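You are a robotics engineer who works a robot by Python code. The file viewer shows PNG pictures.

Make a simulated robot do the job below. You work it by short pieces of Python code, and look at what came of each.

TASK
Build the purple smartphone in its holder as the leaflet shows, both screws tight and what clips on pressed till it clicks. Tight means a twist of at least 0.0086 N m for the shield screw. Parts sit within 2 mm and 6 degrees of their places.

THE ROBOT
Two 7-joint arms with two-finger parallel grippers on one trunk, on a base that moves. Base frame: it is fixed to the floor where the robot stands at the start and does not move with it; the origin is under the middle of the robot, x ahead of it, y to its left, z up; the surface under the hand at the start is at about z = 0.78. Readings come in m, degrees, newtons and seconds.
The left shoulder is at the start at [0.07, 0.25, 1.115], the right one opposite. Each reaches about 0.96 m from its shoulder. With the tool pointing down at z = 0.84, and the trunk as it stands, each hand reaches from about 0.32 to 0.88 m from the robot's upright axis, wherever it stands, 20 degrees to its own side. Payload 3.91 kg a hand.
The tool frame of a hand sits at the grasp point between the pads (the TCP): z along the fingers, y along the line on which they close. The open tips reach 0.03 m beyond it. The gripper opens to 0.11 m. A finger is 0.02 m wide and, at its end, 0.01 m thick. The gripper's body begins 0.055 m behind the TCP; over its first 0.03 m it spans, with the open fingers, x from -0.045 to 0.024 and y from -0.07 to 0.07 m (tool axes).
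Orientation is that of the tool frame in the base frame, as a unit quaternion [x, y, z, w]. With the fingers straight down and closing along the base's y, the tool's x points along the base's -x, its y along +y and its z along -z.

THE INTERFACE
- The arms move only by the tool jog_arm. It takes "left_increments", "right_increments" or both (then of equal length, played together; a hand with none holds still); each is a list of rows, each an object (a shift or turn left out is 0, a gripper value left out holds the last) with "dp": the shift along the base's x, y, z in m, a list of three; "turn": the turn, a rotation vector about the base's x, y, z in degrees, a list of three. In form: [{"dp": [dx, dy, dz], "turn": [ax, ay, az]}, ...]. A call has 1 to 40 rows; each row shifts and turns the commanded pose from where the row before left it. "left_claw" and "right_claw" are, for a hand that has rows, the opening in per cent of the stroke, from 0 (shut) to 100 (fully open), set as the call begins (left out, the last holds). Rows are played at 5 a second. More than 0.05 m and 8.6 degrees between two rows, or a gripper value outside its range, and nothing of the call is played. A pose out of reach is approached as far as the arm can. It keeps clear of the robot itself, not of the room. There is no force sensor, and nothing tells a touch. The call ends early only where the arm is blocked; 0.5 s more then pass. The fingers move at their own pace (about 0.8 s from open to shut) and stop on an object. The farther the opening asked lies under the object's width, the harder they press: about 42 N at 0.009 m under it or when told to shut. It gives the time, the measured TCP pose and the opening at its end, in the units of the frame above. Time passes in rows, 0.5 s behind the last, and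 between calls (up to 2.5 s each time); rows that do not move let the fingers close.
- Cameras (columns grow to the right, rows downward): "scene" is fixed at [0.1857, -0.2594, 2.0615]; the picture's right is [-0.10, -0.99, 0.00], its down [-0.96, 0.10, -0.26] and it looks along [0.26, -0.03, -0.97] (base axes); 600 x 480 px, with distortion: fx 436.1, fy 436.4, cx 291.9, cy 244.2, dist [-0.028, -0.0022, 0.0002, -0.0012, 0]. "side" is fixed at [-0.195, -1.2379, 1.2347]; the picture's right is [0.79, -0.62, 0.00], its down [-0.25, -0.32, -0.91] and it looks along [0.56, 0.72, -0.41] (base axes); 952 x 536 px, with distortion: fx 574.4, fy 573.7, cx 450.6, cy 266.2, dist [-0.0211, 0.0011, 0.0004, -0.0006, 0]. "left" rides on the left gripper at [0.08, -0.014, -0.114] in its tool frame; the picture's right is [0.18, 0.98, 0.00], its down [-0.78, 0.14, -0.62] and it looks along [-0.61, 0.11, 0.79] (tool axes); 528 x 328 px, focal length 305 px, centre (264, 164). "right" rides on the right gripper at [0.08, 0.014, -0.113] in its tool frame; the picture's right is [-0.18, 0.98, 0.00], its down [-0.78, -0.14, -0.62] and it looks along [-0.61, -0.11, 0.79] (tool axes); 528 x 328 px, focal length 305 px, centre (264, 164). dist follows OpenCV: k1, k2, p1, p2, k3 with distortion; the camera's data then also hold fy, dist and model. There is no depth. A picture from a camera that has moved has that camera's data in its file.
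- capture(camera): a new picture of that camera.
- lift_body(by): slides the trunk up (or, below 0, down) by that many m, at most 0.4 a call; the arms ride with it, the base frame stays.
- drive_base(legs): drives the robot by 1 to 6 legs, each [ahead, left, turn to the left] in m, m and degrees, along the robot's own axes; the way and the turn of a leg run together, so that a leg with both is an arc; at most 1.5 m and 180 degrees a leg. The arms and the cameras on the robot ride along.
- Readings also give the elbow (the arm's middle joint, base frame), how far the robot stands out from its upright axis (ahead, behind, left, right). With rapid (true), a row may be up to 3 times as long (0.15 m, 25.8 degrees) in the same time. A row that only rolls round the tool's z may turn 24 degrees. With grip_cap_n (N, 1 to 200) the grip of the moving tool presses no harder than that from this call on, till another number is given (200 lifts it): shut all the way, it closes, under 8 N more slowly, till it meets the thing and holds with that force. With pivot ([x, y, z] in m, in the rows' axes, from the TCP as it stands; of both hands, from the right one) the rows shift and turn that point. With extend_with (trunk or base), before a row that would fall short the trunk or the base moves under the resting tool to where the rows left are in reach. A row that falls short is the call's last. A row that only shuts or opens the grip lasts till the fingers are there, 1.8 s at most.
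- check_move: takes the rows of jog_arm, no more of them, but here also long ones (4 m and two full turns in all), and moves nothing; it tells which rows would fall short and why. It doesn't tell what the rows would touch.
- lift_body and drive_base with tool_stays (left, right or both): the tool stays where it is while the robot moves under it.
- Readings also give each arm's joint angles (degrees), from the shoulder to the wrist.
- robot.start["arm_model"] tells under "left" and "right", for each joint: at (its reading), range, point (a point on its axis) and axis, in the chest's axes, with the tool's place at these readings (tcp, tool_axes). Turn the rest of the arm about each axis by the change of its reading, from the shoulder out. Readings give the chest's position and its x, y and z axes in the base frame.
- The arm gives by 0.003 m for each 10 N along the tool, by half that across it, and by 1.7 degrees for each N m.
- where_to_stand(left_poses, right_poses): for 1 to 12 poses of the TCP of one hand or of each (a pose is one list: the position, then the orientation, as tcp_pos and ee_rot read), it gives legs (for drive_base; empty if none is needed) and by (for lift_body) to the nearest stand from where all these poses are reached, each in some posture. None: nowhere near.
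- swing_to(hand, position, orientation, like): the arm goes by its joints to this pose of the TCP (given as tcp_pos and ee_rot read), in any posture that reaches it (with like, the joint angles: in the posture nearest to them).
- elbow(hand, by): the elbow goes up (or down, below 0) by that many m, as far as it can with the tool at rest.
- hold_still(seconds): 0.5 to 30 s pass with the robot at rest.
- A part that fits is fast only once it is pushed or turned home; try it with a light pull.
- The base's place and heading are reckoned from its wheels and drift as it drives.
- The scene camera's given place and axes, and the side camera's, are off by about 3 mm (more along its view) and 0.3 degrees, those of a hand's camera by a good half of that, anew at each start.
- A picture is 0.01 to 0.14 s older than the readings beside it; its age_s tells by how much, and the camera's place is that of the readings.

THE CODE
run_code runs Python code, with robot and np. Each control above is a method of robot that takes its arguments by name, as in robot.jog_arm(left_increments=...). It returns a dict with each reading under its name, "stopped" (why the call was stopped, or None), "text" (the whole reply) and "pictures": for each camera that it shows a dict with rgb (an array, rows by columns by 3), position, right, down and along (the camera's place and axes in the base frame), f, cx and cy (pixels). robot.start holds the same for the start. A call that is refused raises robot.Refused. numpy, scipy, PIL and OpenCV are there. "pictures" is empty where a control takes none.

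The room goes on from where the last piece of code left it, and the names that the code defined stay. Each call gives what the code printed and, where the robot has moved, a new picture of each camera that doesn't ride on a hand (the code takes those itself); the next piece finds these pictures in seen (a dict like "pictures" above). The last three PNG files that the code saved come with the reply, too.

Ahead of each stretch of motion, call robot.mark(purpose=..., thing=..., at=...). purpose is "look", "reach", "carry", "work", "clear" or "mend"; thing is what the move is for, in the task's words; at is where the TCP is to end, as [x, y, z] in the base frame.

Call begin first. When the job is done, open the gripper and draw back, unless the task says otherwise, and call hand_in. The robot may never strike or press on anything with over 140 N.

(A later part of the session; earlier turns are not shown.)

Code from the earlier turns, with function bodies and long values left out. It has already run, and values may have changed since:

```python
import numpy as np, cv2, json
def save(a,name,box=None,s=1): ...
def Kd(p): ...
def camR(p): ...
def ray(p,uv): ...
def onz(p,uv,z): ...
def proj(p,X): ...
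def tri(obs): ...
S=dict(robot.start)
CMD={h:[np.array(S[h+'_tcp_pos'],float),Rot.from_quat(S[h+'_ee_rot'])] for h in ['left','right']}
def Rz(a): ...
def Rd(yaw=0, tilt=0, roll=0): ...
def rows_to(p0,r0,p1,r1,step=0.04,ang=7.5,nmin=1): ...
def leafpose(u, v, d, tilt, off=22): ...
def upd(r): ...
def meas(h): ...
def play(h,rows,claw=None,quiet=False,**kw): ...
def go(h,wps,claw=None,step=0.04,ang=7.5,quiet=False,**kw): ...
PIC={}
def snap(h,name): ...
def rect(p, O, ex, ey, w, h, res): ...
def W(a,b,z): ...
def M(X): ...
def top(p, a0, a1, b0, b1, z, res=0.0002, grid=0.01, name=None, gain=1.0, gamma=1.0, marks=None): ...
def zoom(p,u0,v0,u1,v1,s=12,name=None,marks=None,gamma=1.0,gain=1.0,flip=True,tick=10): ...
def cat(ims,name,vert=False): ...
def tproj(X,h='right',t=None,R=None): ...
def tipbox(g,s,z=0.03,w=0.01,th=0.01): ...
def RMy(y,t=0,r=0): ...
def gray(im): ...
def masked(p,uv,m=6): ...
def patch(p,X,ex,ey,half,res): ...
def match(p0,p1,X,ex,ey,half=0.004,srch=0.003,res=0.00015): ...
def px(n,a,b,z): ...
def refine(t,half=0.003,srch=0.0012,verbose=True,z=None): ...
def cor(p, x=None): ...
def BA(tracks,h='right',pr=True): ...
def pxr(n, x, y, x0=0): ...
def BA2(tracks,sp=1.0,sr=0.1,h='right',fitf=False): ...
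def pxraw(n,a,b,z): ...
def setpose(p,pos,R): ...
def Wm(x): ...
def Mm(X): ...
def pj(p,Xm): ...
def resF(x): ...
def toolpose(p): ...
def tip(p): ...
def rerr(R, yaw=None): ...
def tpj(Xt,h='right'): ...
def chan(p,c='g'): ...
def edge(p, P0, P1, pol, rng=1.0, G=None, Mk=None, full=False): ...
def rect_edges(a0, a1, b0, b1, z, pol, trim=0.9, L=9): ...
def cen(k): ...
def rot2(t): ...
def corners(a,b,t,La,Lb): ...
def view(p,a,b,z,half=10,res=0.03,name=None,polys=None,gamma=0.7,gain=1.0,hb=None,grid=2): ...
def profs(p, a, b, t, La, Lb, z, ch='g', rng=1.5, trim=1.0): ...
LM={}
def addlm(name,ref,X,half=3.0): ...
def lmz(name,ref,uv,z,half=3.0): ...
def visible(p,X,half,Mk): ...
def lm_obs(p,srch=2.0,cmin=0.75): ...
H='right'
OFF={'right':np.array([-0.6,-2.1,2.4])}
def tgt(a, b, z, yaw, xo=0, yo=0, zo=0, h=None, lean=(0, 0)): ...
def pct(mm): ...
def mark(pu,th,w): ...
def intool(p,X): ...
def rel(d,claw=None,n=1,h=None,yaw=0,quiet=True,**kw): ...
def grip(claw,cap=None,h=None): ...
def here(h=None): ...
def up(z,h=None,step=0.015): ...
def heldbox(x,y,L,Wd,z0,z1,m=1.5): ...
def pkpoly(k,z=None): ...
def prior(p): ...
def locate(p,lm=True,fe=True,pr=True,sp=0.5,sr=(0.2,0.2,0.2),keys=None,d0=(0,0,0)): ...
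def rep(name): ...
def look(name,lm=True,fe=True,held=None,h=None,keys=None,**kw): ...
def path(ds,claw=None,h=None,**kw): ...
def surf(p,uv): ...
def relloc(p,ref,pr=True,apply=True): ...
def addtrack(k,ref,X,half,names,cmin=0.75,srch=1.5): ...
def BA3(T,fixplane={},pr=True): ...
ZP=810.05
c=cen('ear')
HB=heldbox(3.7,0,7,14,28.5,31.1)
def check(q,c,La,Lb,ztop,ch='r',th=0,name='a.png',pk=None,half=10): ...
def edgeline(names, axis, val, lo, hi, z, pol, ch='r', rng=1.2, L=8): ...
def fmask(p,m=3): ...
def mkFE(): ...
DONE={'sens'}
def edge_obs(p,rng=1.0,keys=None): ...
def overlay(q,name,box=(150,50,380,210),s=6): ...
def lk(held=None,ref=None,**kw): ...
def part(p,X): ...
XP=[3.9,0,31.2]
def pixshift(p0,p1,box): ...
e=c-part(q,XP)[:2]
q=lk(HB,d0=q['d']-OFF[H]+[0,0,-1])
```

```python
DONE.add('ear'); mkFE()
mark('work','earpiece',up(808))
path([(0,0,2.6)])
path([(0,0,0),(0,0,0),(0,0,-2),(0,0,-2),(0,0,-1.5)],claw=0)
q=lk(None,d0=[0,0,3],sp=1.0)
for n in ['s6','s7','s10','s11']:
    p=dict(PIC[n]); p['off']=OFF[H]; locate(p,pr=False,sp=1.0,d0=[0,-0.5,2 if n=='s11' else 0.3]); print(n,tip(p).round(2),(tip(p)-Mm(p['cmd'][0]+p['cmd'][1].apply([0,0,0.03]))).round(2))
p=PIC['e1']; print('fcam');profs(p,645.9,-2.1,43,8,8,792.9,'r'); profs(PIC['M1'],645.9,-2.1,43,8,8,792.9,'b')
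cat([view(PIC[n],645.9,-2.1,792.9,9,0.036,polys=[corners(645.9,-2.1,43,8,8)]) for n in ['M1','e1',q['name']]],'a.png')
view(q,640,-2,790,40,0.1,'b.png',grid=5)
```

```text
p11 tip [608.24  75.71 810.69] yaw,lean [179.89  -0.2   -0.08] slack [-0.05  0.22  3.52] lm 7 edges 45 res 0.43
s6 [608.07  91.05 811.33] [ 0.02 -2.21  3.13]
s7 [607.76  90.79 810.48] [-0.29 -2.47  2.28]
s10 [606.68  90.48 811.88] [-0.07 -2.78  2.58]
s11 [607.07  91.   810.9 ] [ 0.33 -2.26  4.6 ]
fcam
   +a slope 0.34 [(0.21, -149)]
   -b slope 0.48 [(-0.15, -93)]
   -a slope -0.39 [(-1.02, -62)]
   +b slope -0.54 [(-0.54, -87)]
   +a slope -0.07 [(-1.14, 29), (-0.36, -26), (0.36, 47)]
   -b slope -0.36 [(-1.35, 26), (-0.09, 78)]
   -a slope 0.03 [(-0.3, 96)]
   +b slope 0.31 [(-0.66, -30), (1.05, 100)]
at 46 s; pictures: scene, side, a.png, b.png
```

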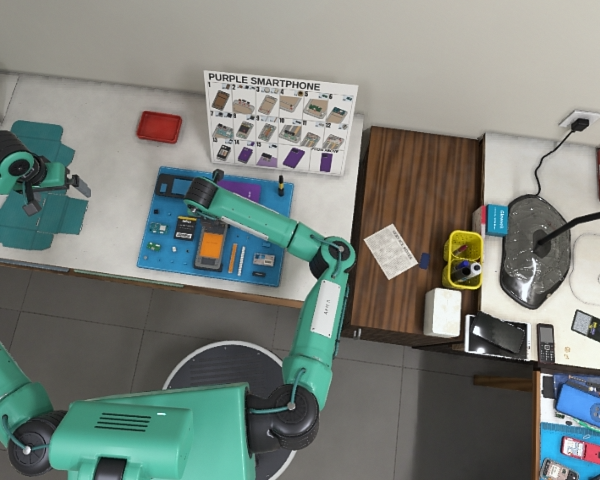

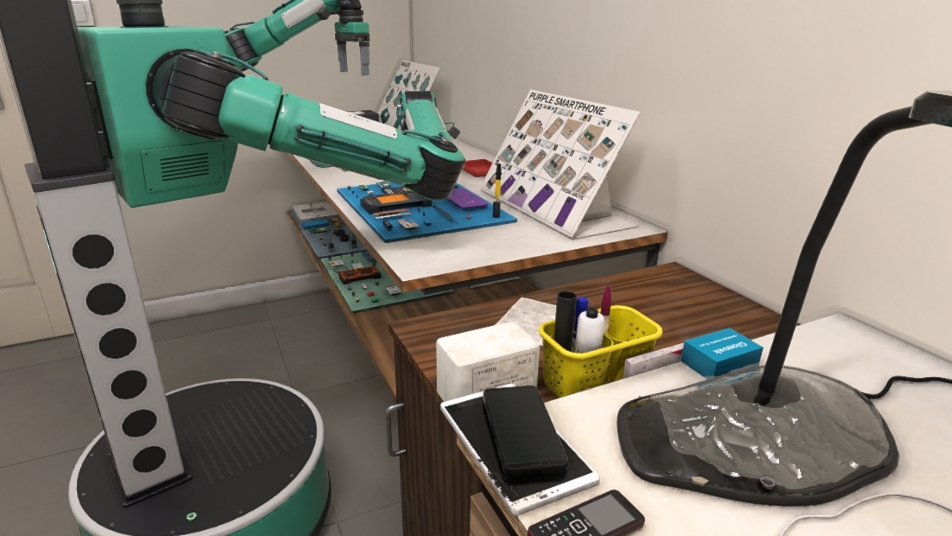

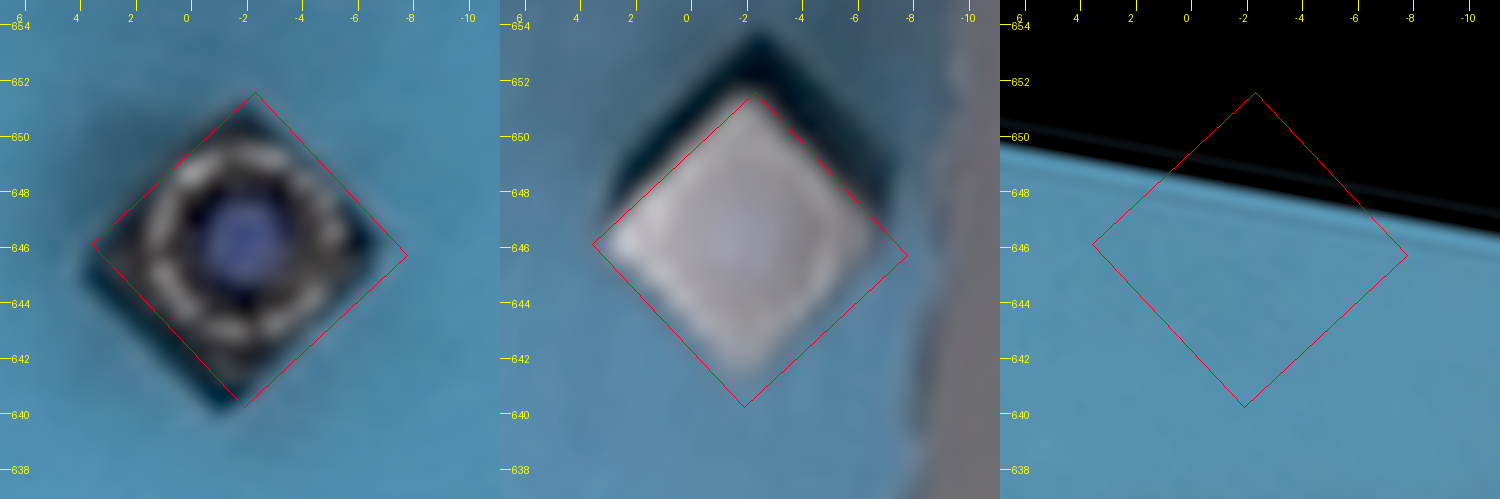

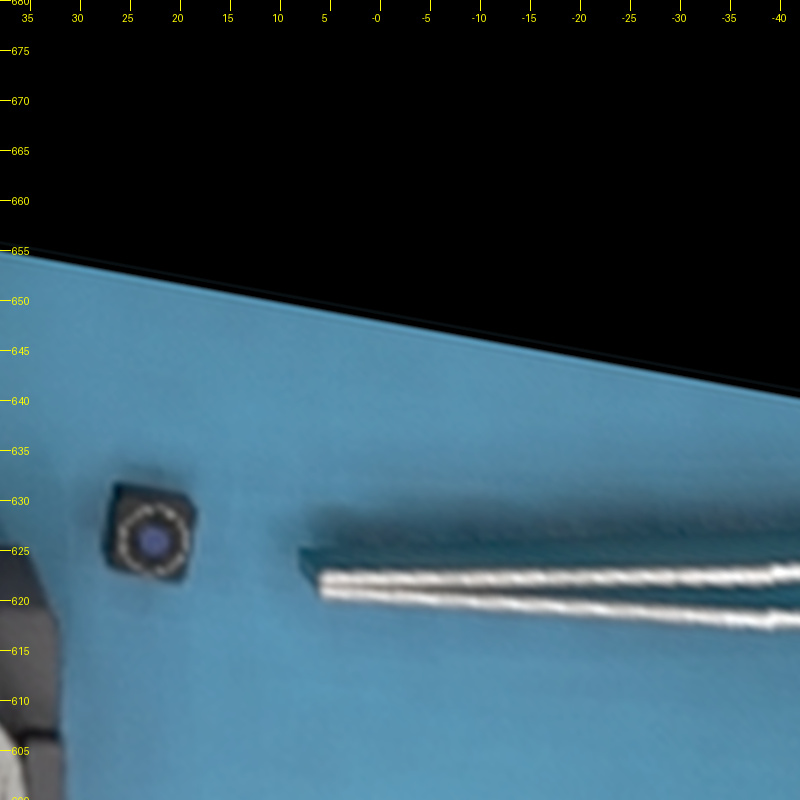

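```python
LM.pop('fcam')
def boxfit(p,a,b,t,La,Lb,z,ch='g',pol=0,rng=0.9,trim=1.0,sides=(0,1,2,3)):
    # direction of the sides from edge points along them
    C=corners(a,b,t,La,Lb); G=chan(p,ch); out=[]
    for i in sides:
        P0,P1=np.r_[C[i],z],np.r_[C[(i+1)%4],z]; L=np.linalg.norm(P1-P0); u=(P1-P0)/L; k=max(2,int((L-2*trim)/3)); ss=np.linspace(trim,L-trim,k+1); xs=[];ys=[]
        for j in range(k):
            e=edge(p,P0+u*ss[j],P0+u*ss[j+1],pol,rng,G)
            if e: xs.append((ss[j]+ss[j+1])/2-L/2); ys.append(e[0])
        if len(xs)>1: m,o_=np.polyfit(xs,ys,1); print('  ',['+a','-b','-a','+b'][i],'off %.2f turn %.1f'%(o_,t+np.degrees(m)),'n',len(xs),'sd %.2f'%np.std(np.array(ys)-m*np.array(xs)-o_))
fc=(627.3,23.3,-9)
for n in ['p11','e3']:
    profs(PIC[n],*fc,7.6,7.6,793.1,'b'); boxfit(PIC[n],*fc,7.6,7.6,793.1,'b',1)
cat([view(PIC[n],fc[0],fc[1],793.1,9,0.03,polys=[corners(*fc,7.6,7.6)]) for n in ['p11','e3']],'a.png')
view(PIC['p11'],620,36,806.5,20,0.05,'b.png')
```

```text
+a slope 0.31 [(-1.38, 25), (-0.66, -30), (1.14, 69)]
   -b slope -0.31 [(-1.17, 27), (0.06, 100)]
   -a slope -0.36 [(-1.17, 22), (0.06, 74)]
   +b slope 0.26 [(-1.17, 28), (-0.36, -42), (1.2, 72)]
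   -b off 0.05 turn -9.4 n 2 sd 0.00
   -a off 0.08 turn -12.3 n 2 sd 0.00
   +a slope 0.32 [(-1.14, 20), (-0.27, -44), (1.26, 70)]
   -b slope -0.31 [(0.03, 90)]
   -a slope -0.37 [(-1.17, 35), (0.15, 99)]
   +b slope 0.26 [(-1.23, 24), (-0.36, -38), (1.23, 70)]
   -b off 0.02 turn -10.9 n 2 sd 0.00
   -a off 0.16 turn -10.4 n 2 sd 0.00
at 46 s; pictures: a.png, b.png
```

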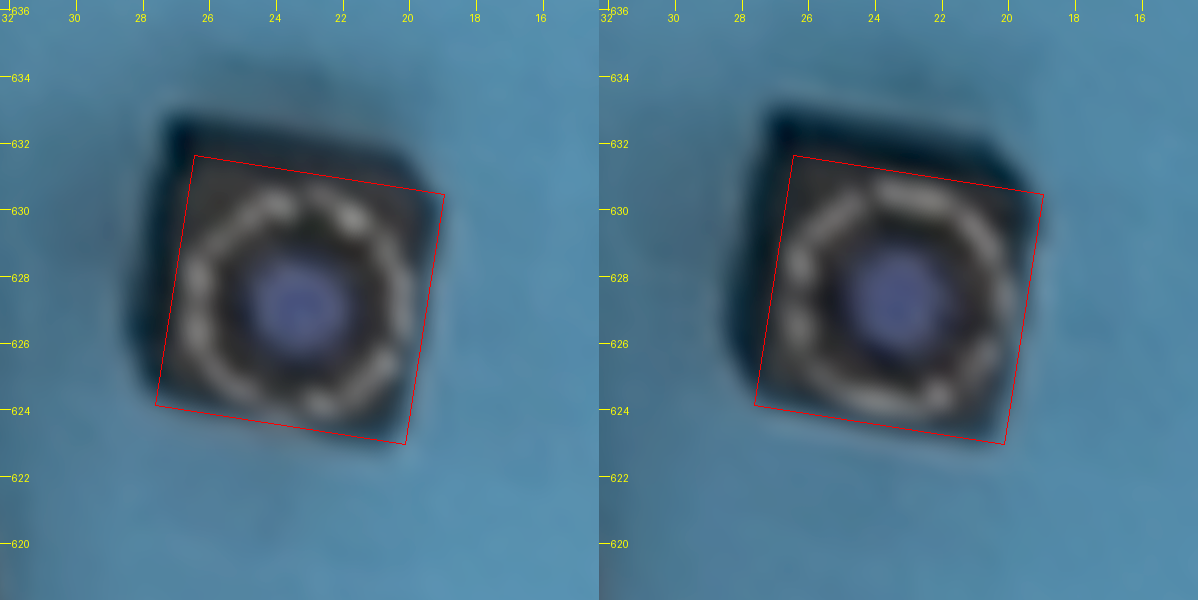

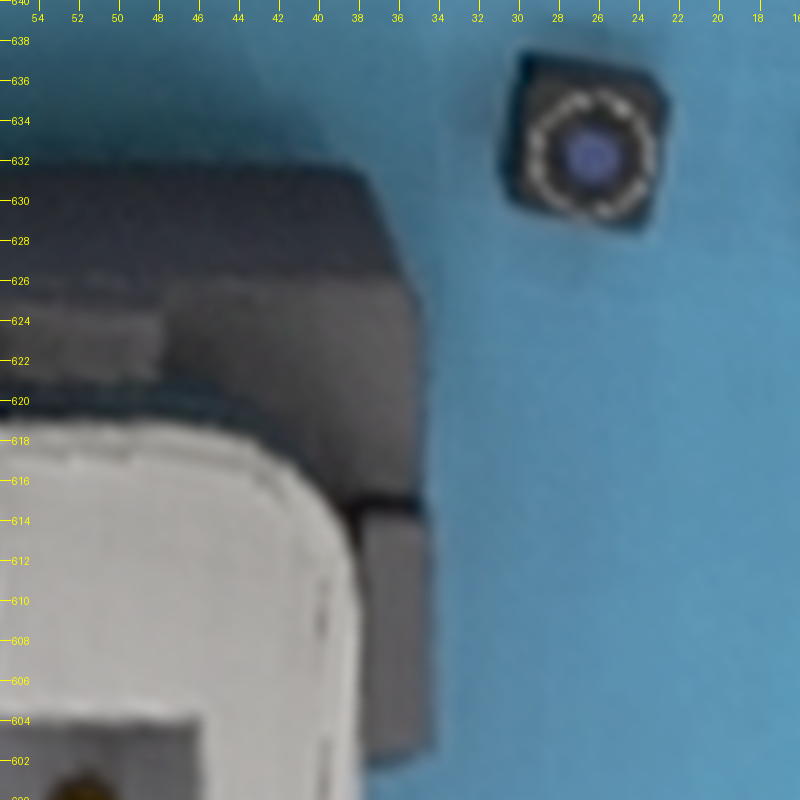

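```python
OFF['right']=np.array([-0.15,-2.2,2.1])
addlm('fcam2','p11',[627.2,23.2,793.3],3)
w=tgt(627.2,23.2,797,-100.5,4.5)
mark('reach','front camera',w)
path([(0,0,5),(0,0,7)])
go(H,[tgt(627.2,23.2,820,-100.5,4.5),w+(0.008,)],claw=pct(13))
q=lk()
print(intool(q,[627.2,23.2,793.3]))
cat([zoom(q,215,60,305,135,9,None,gamma=0.7),view(q,627.2,23.2,793.3,13,0.04,polys=[corners(627.2,23.2,-10.5,7.6,7.6)])],'a.png')
```

```text
right t 49.9 pos [ 0.6139 -0.1318  0.8253] err mm [ 0.5 -2.7  0.4] rot err [-0.19  0.29 -0.1 ] gap 0.0128 stopped None
  p12 tip [627.19  17.81 796.49] yaw,lean [-100.53   -0.12   -0.52] slack [ 0.81 -0.96 -0.51] lm 3 edges 88 res 0.32
[ 5.3276 -0.9744 33.142 ]
at 50 s; pictures: scene, side, a.png
```

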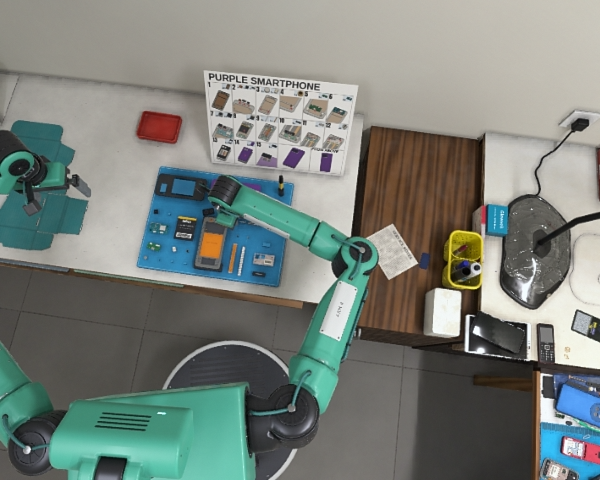

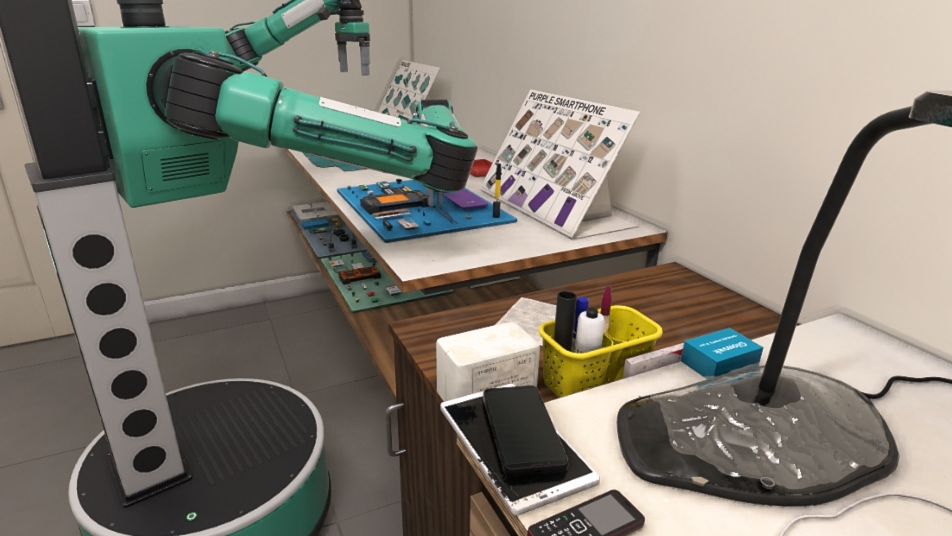

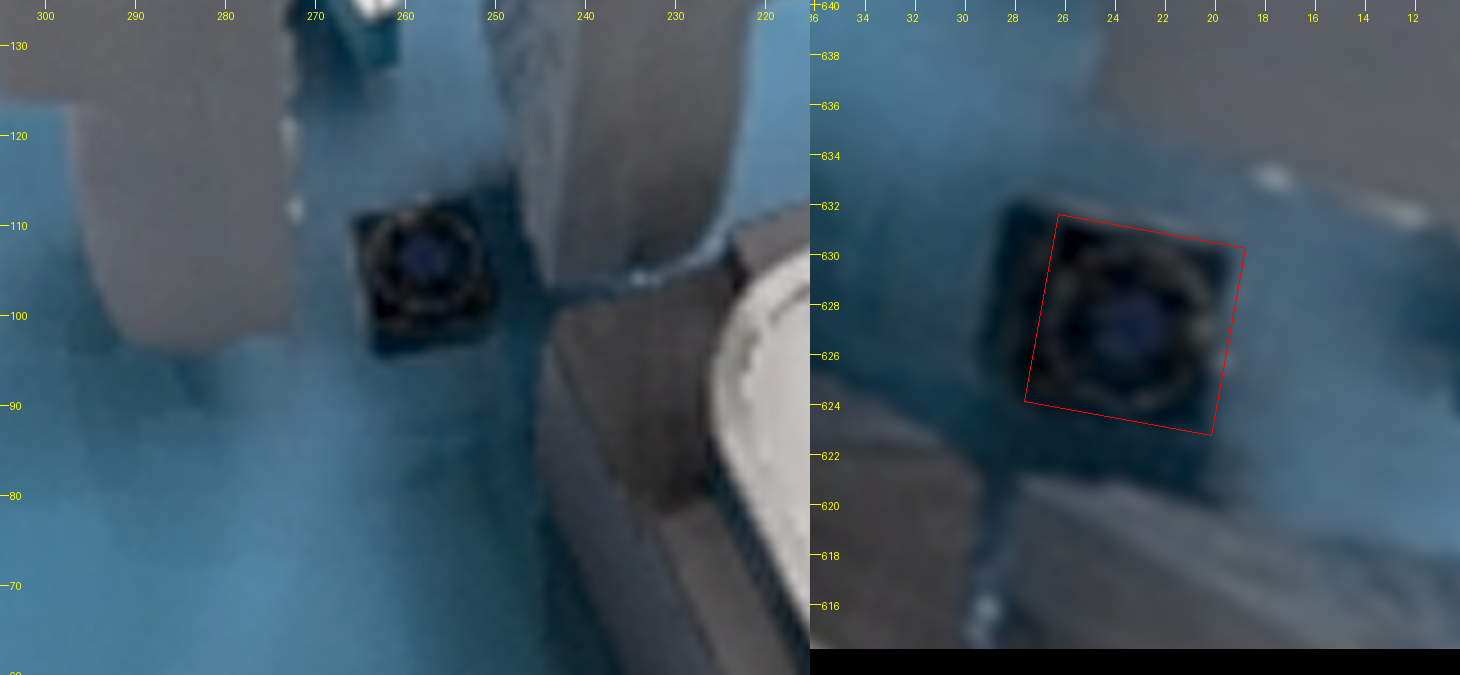

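```python
path([(-0.5,0.5,-2.6),(0,0,-2.6)])
grip(0,7)
LM.pop('fcam2')
HB=heldbox(5,0,7.6,7.6,28,32.8)
q=lk(HB,d0=[0.4,-0.5,-0.2])
print(intool(q,[627.2,23.2,793.3]))
t=part(q,[intool(q,[627.2,23.2,793.3])[0],0,28])
profs(q,t[0],t[1],-10.5,7.6,7.6,793.3,'b')
cat([zoom(q,225,80,295,135,11,None,gamma=0.6),view(q,t[0],t[1],793.3,10,0.033,polys=[corners(t[0],t[1],-10.5,7.6,7.6)],gamma=0.55)],'a.png')
```

```text
gap 0.0068 t 51.4
  p13 tip [626.92  18.6  791.04] yaw,lean [-100.54   -0.27   -0.53] slack [ 1.04 -0.67 -0.76] lm 3 edges 87 res 0.39
[ 4.5494 -0.5677 27.6981]
   +a slope 0.09 [(-1.02, 48)]
   -b slope -0.57 [(-0.72, 43)]
   -a slope -0.14 [(-0.27, 48)]
   +b slope 0.52 [(0.09, -5), (1.14, 6)]
at 51 s; pictures: scene, side, a.png
```

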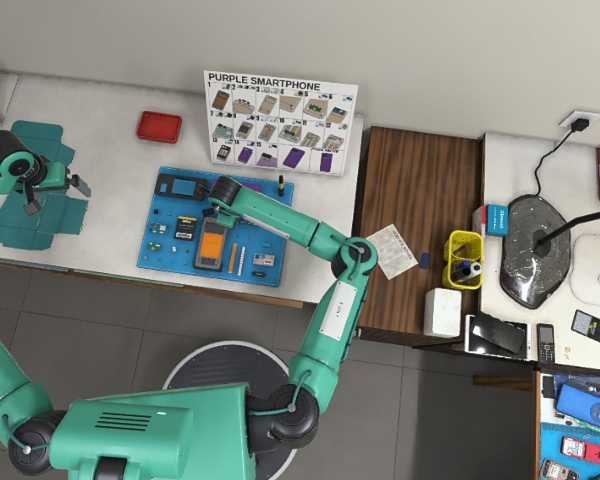

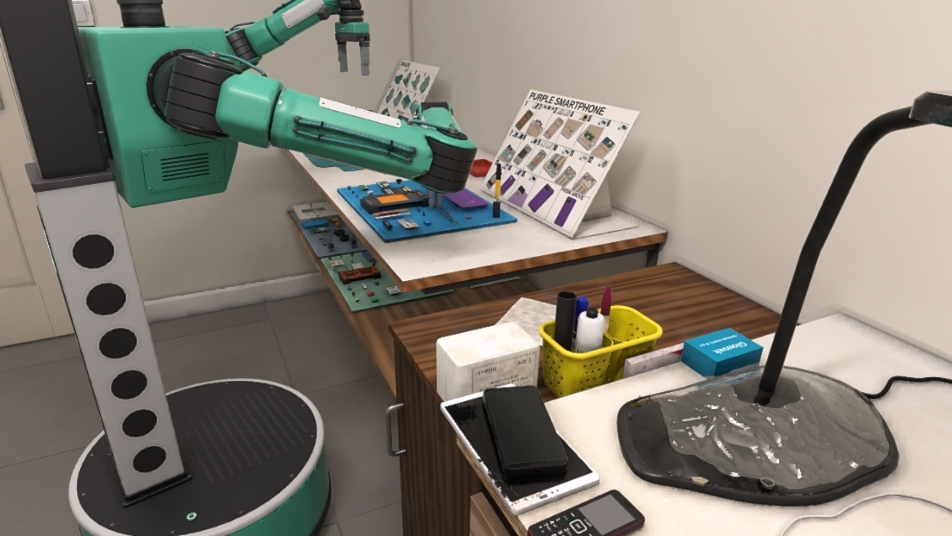

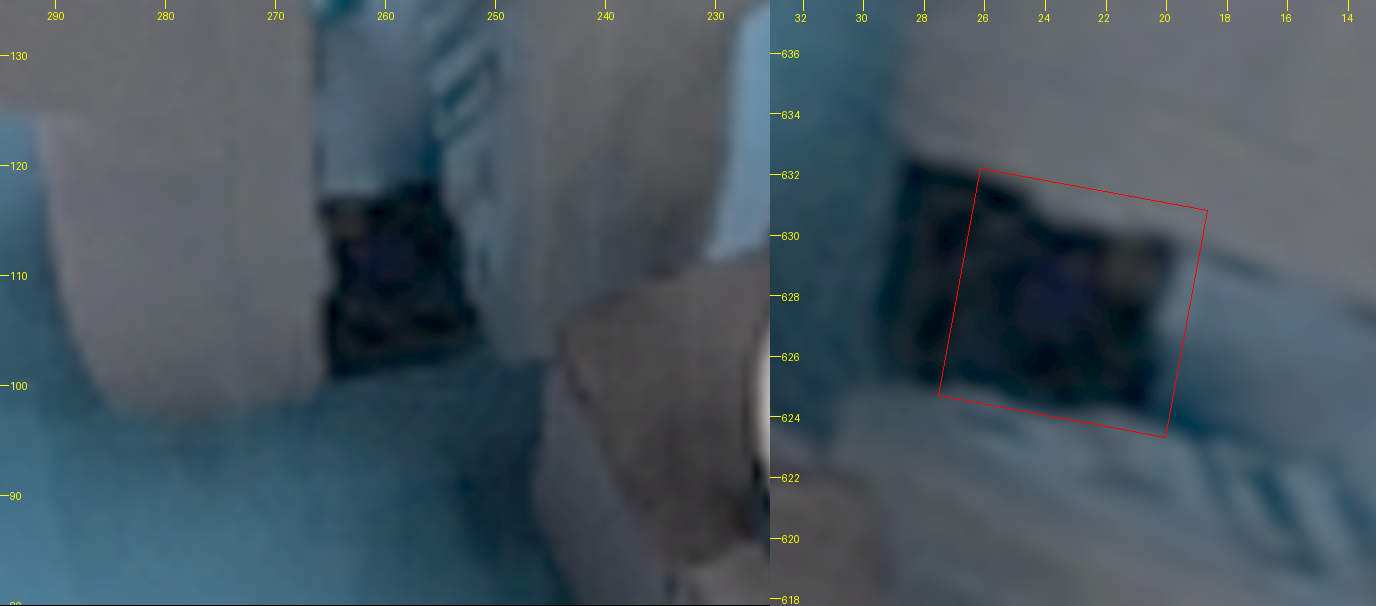

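```python
c=cen('fcam'); XP=[5.0,0,32.15]
w=tgt(c[0],c[1],813.6,0,XP[0])
mark('carry','front camera',w)
go(H,[up(820,step=0.012),tgt(c[0],c[1],820,0,XP[0]),w+(0.004,),w])
q=lk(HB); e=c-part(q,XP)[:2]; print('err',e.round(2),'bottom',(part(q,XP)[2]-ZP).round(2),pixshift(PIC['p13'],q,(253,100,266,119)))
t=part(q,XP); check(q,t[:2],7.2,7.2,27.7,'b',pk='fcam'); overlay(q,'b.png')
```

```text
right t 55.5 pos [ 0.6134 -0.089   0.8427] err mm [-1.5 -3.   1.2] rot err [-0.13 -0.1   0.02] gap 0.0068 stopped None
  p14 tip [618.85  60.13 813.7 ] yaw,lean [-0.06 -0.3  -0.1 ] slack [ 1.37 -0.78  0.1 ] lm 8 edges 62 res 0.54
err [-1.36  0.78] bottom 1.53 (np.float64(-0.125), np.float64(0.25), 0.65)
 top z 816.0
   +a slope -0.54 [(0.06, 37), (1.02, -27)]
   -b slope -0.14 [(-0.99, 12), (0.09, 46)]
   -a slope 0.49 [(-0.72, 13), (0.51, -11)]
   +b slope 0.09 [(-0.84, 60)]
at 56 s; pictures: scene, side, a.png, b.png
```

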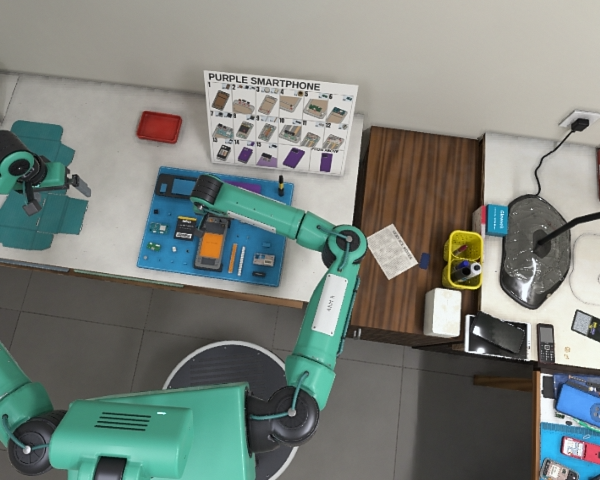

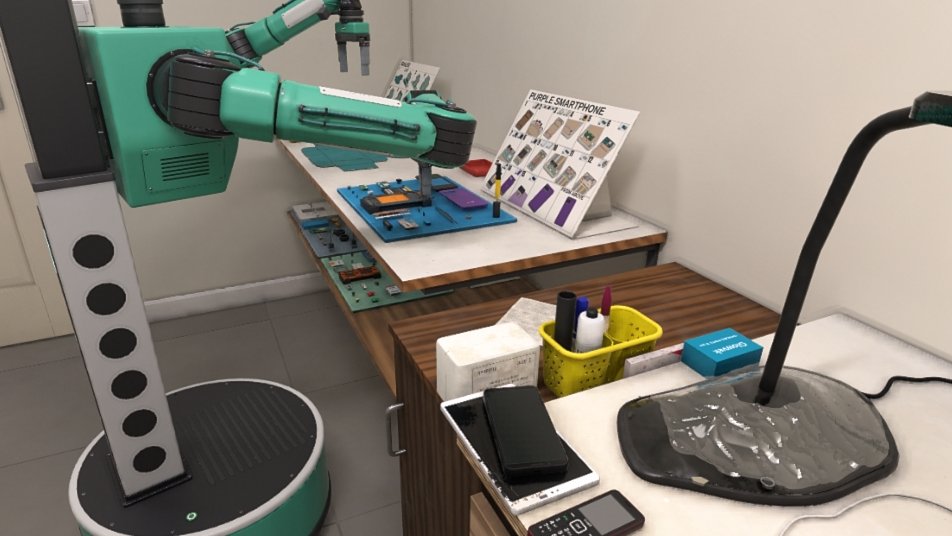

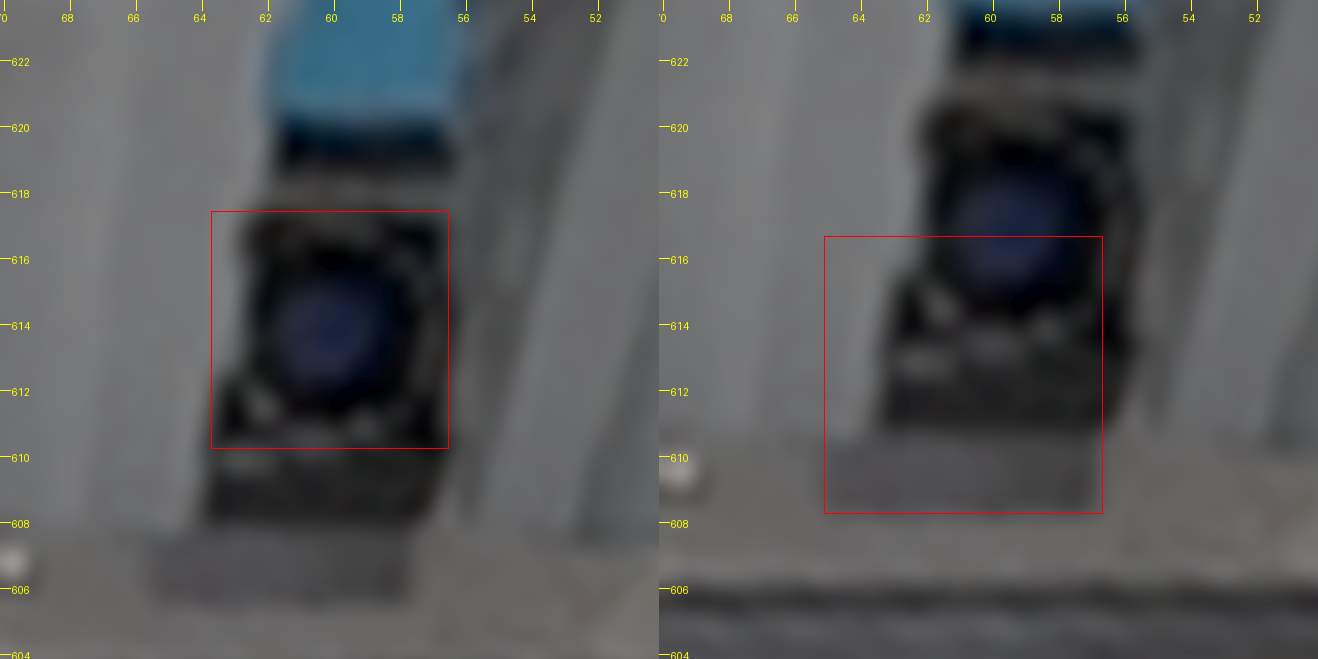

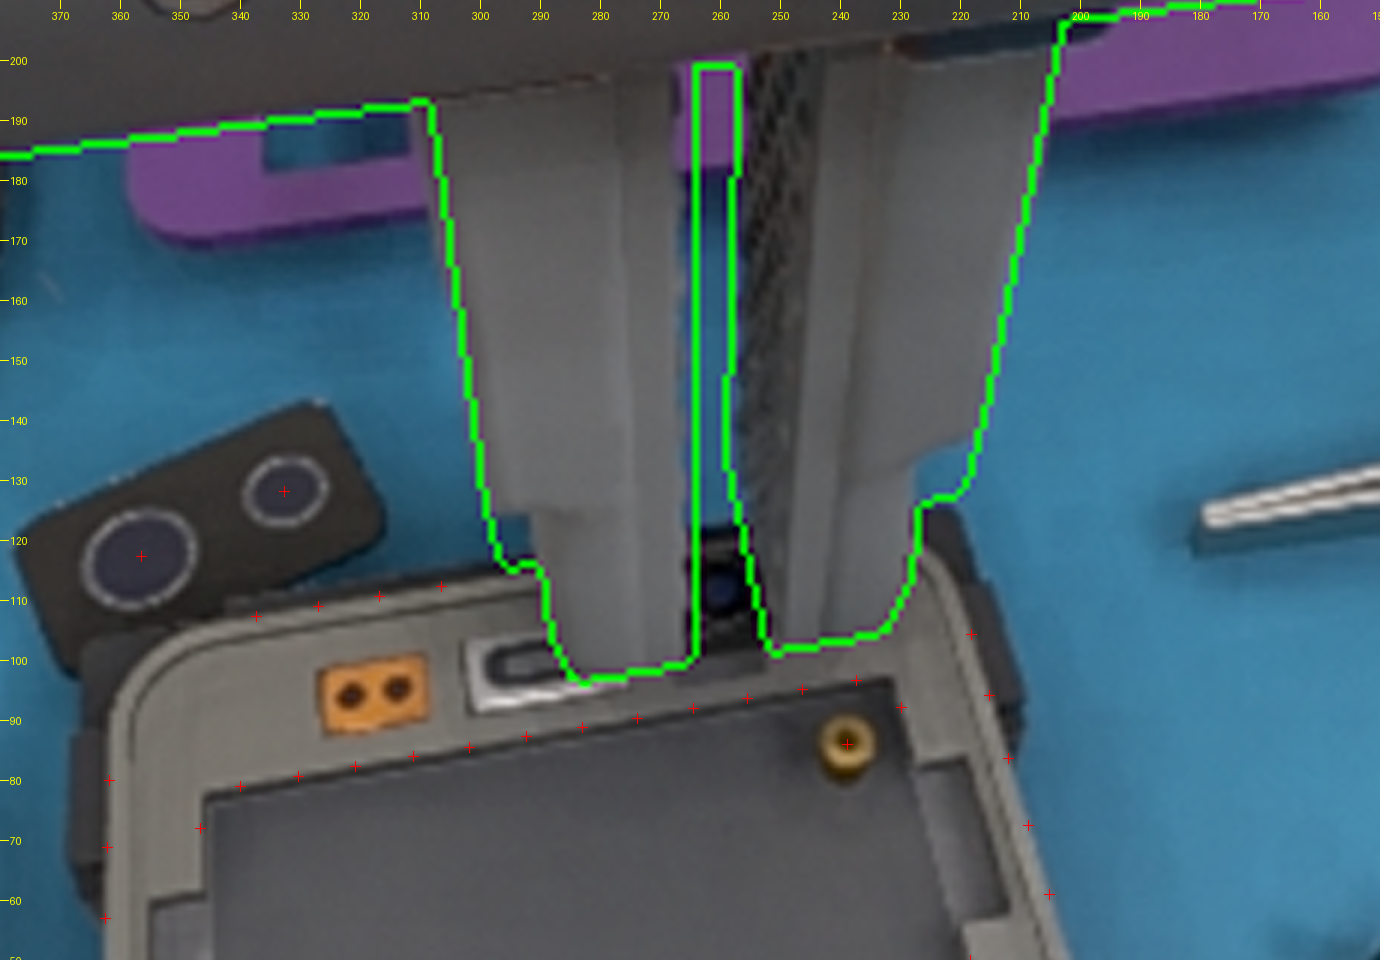

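```python
def insert(q,c,XP,HB,zm,depth,tol=0.25,maxit=6,pre=0.7,**kw):
    # zm: height of the mouth; depth: how far the part can go in while held
    for i in range(maxit):
        P_=part(q,XP); e=c-P_[:2]; hgt=P_[2]-zm; zc=here()[2]+q['d'][2]*0-OFF[H][2]+OFF[H][2]-(XP[2]-30)-zm   # commanded height of the part
        print('   err',e.round(2),'bottom',hgt.round(2),'cmd',zc.round(2))
        if hgt<-0.7*depth: return q
        if hgt>0.9 or (hgt>0.15 and np.abs(e).max()>2*tol): ds=[(e[0],e[1],-max(0,hgt-0.5)),(0,0,0)]; dz=0
        elif hgt>0.15:
            dn=hgt+depth+pre; ds=[(e[0],e[1],-hgt*0.7),(0,0,-(dn-hgt*0.7)/2),(0,0,-(dn-hgt*0.7)/2)]; dz=pre
        else:
            dn=max(0,zc+depth+pre); ds=[(e[0]*0.8,e[1]*0.8,-dn),(e[0]*0.8,e[1]*0.8,0),(-e[0]*0.5,-e[1]*0.5,0)]; dz=dn*0.5
        path(ds); q=lk(HB,d0=q['d']-OFF[H]+[0,0,dz],sp=0.7,**kw)
    P_=part(q,XP); print('   not in yet',(c-P_[:2]).round(2),(P_[2]-zm).round(2)); return q
q=insert(q,c,XP,HB,ZP,0.9,tol=0.3,maxit=4)
t=part(q,XP); check(q,t[:2],7.2,7.2,27.7,'b',pk='fcam')
```

```text
err [-1.36  0.78] bottom 1.53 cmd 1.4
  p15 tip [617.93  61.5  812.72] yaw,lean [-0.14 -0.34 -0.09] slack [ 1.81 -0.19  0.16] lm 8 edges 60 res 0.43
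   err [-0.44 -0.59] bottom 0.55 cmd 0.37
  p16 tip [617.56  60.68 811.24] yaw,lean [-0.15 -0.23 -0.11] slack [ 1.88 -0.42  0.82] lm 8 edges 57 res 0.45
   err [-0.07  0.22] bottom -0.94 cmd -1.79
 top z 813.54
   +a slope -0.55 [(-0.87, 10), (0.18, 25), (1.11, -9)]
   -b slope -0.14 [(-0.99, 14), (0.09, 46)]
   -a slope 0.50 [(-0.75, 13), (0.51, -13), (1.17, -6)]
   +b slope 0.09 [(-0.84, 59)]
at 57 s; pictures: scene, side, a.png
```

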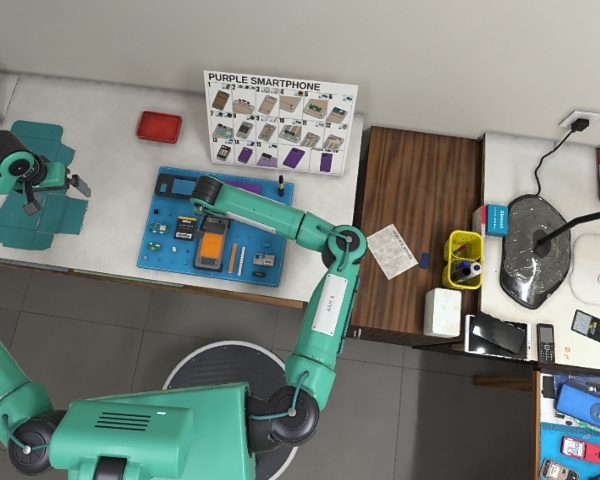

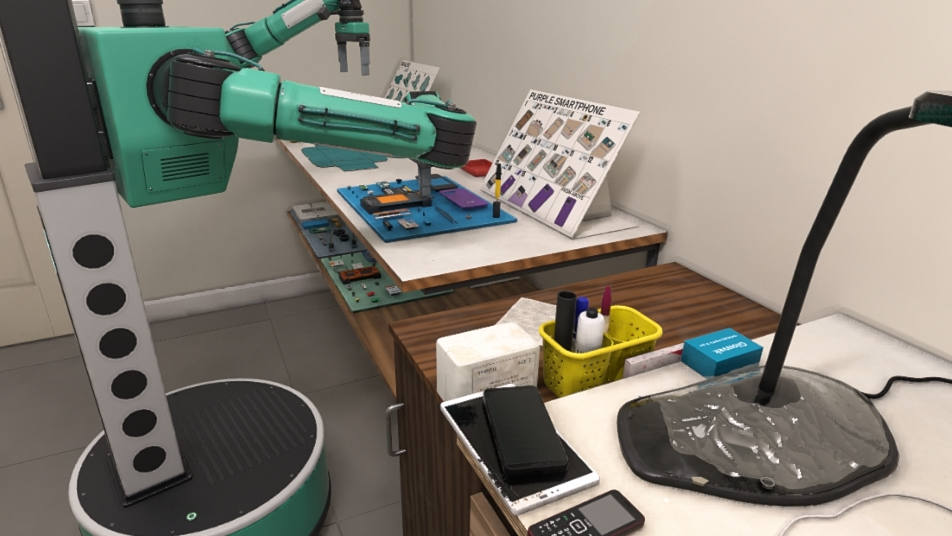

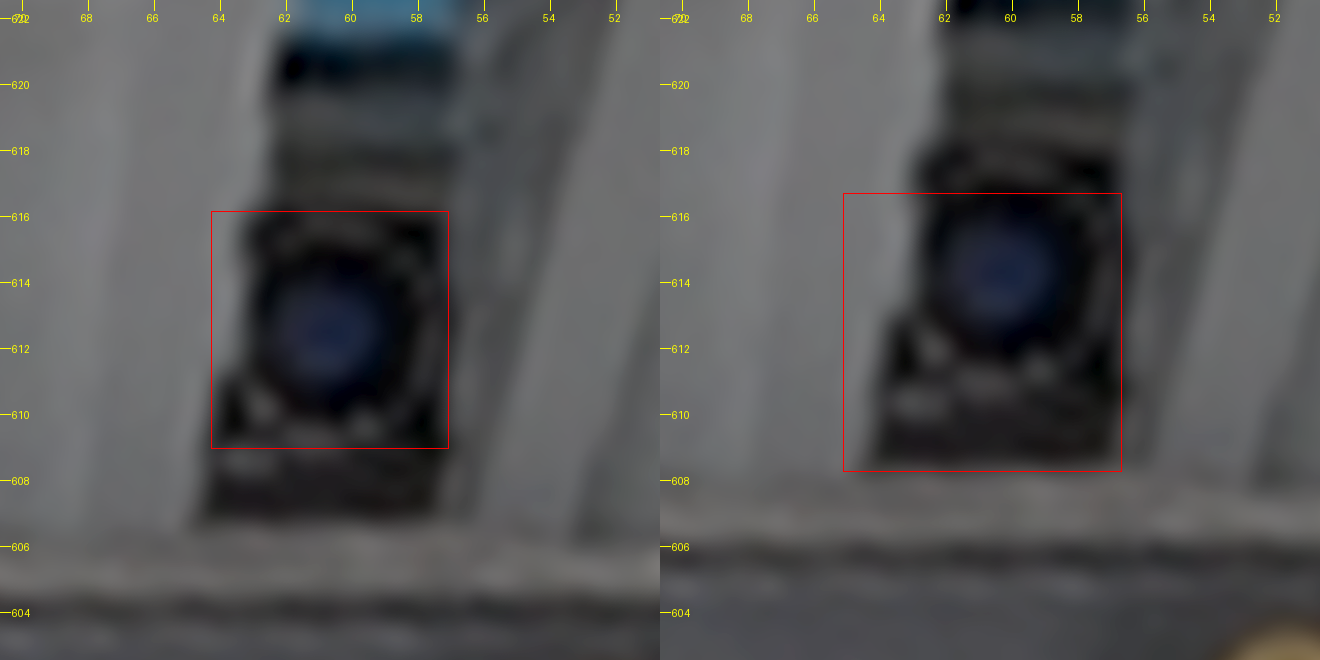

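```python
OFF['right']=OFF['right']+np.array([1.6,-0.4,0.0])
mark('clear','front camera',up(815))
path([(0,0,0.7)])
grip(pct(11))
q=lk(HB)
cat([view(q,c[0],c[1],812.3,10,0.03,polys=[corners(c[0],c[1],0,7.2,7.2)],gamma=0.6),view(q,c[0],c[1],ZP,10,0.03,polys=[pkpoly('fcam')[:,:2]],gamma=0.6)],'a.png')
```

```text
gap 0.0111 t 57.6
  p17 tip [617.31  60.93 811.35] yaw,lean [-0.16 -0.29 -0.06] slack [0.02 0.23 0.24] lm 8 edges 55 res 0.51
at 58 s; pictures: scene, side, a.png
```

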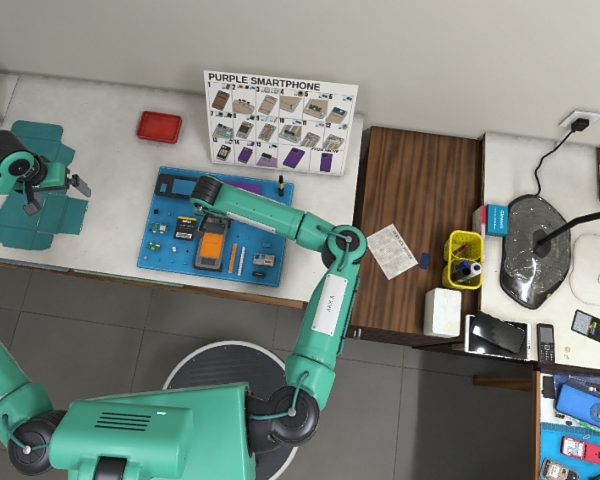

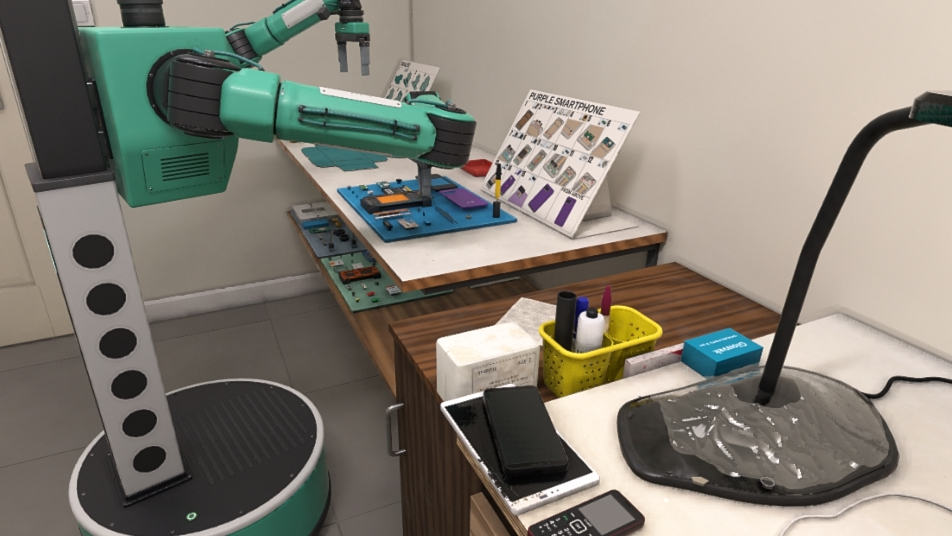

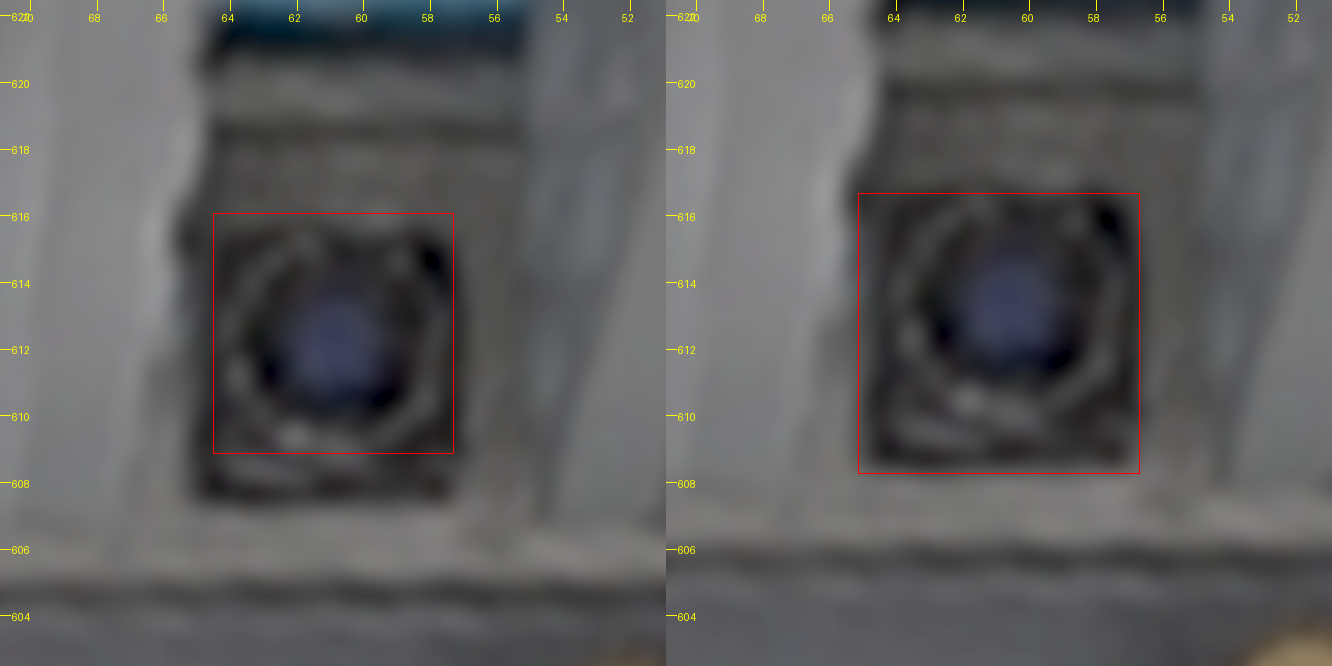

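```python
def presshome(thing,lift,down,shift=(0,0)):
    mark('work',thing,up(here()[2]+lift-down))
    path([(shift[0],shift[1],lift)])
    path([(0,0,0),(0,0,0),(0,0,-down*0.4),(0,0,-down*0.35),(0,0,-down*0.25)],claw=0)
DONE.add('fcam'); mkFE()
presshome('front camera',3,5.5)
q=lk(None,d0=[0,0,2.5],sp=1.0)
w=tgt(497,205,828,0)
print(robot.check_move(right_increments=rows_to(*CMD[H],*tgt(479,272,800,0)))['text'])
mark('reach','vibration motor',tgt(479,272,800,0))
path([(0,0,6),(-3,0,10)])
q=lk(); view(q,612,76,ZP,12,0.04,'b.png',hb=28,polys=[pkpoly(k)[:,:2] for k in('sens','ear','fcam')])
go(H,[w],claw=pct(15))
q=lk(); PIC['N1']=q; print(S['right_elbow'])
save(q['rgb'][::-1,::-1].copy(),'a.png',None,3)
```

```text
p18 tip [617.83  60.87 811.51] yaw,lean [-0.14 -0.42 -0.08] slack [0.55 0.17 2.9 ] lm 8 edges 63 res 0.57
every row is in reach
  p19 tip [615.18  60.63 824.71] yaw,lean [-0.16 -0.43 -0.12] slack [ 0.9  -0.07  0.1 ] lm 9 edges 64 res 0.56
right t 62.0 pos [0.5297 0.0813 0.8569] err mm [-1.1 -2.1  1. ] rot err [-0.55  0.18 -0.21] gap 0.0148 stopped None
  p20 tip [496.93 206.04 827.35] yaw,lean [-0.07  0.03 -0.48] slack [-0.07  1.04 -0.65] lm 1 edges 120 res 1.41
[0.4618, -0.2808, 1.0258]
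at 62 s; pictures: scene, side, b.png, a.png
```

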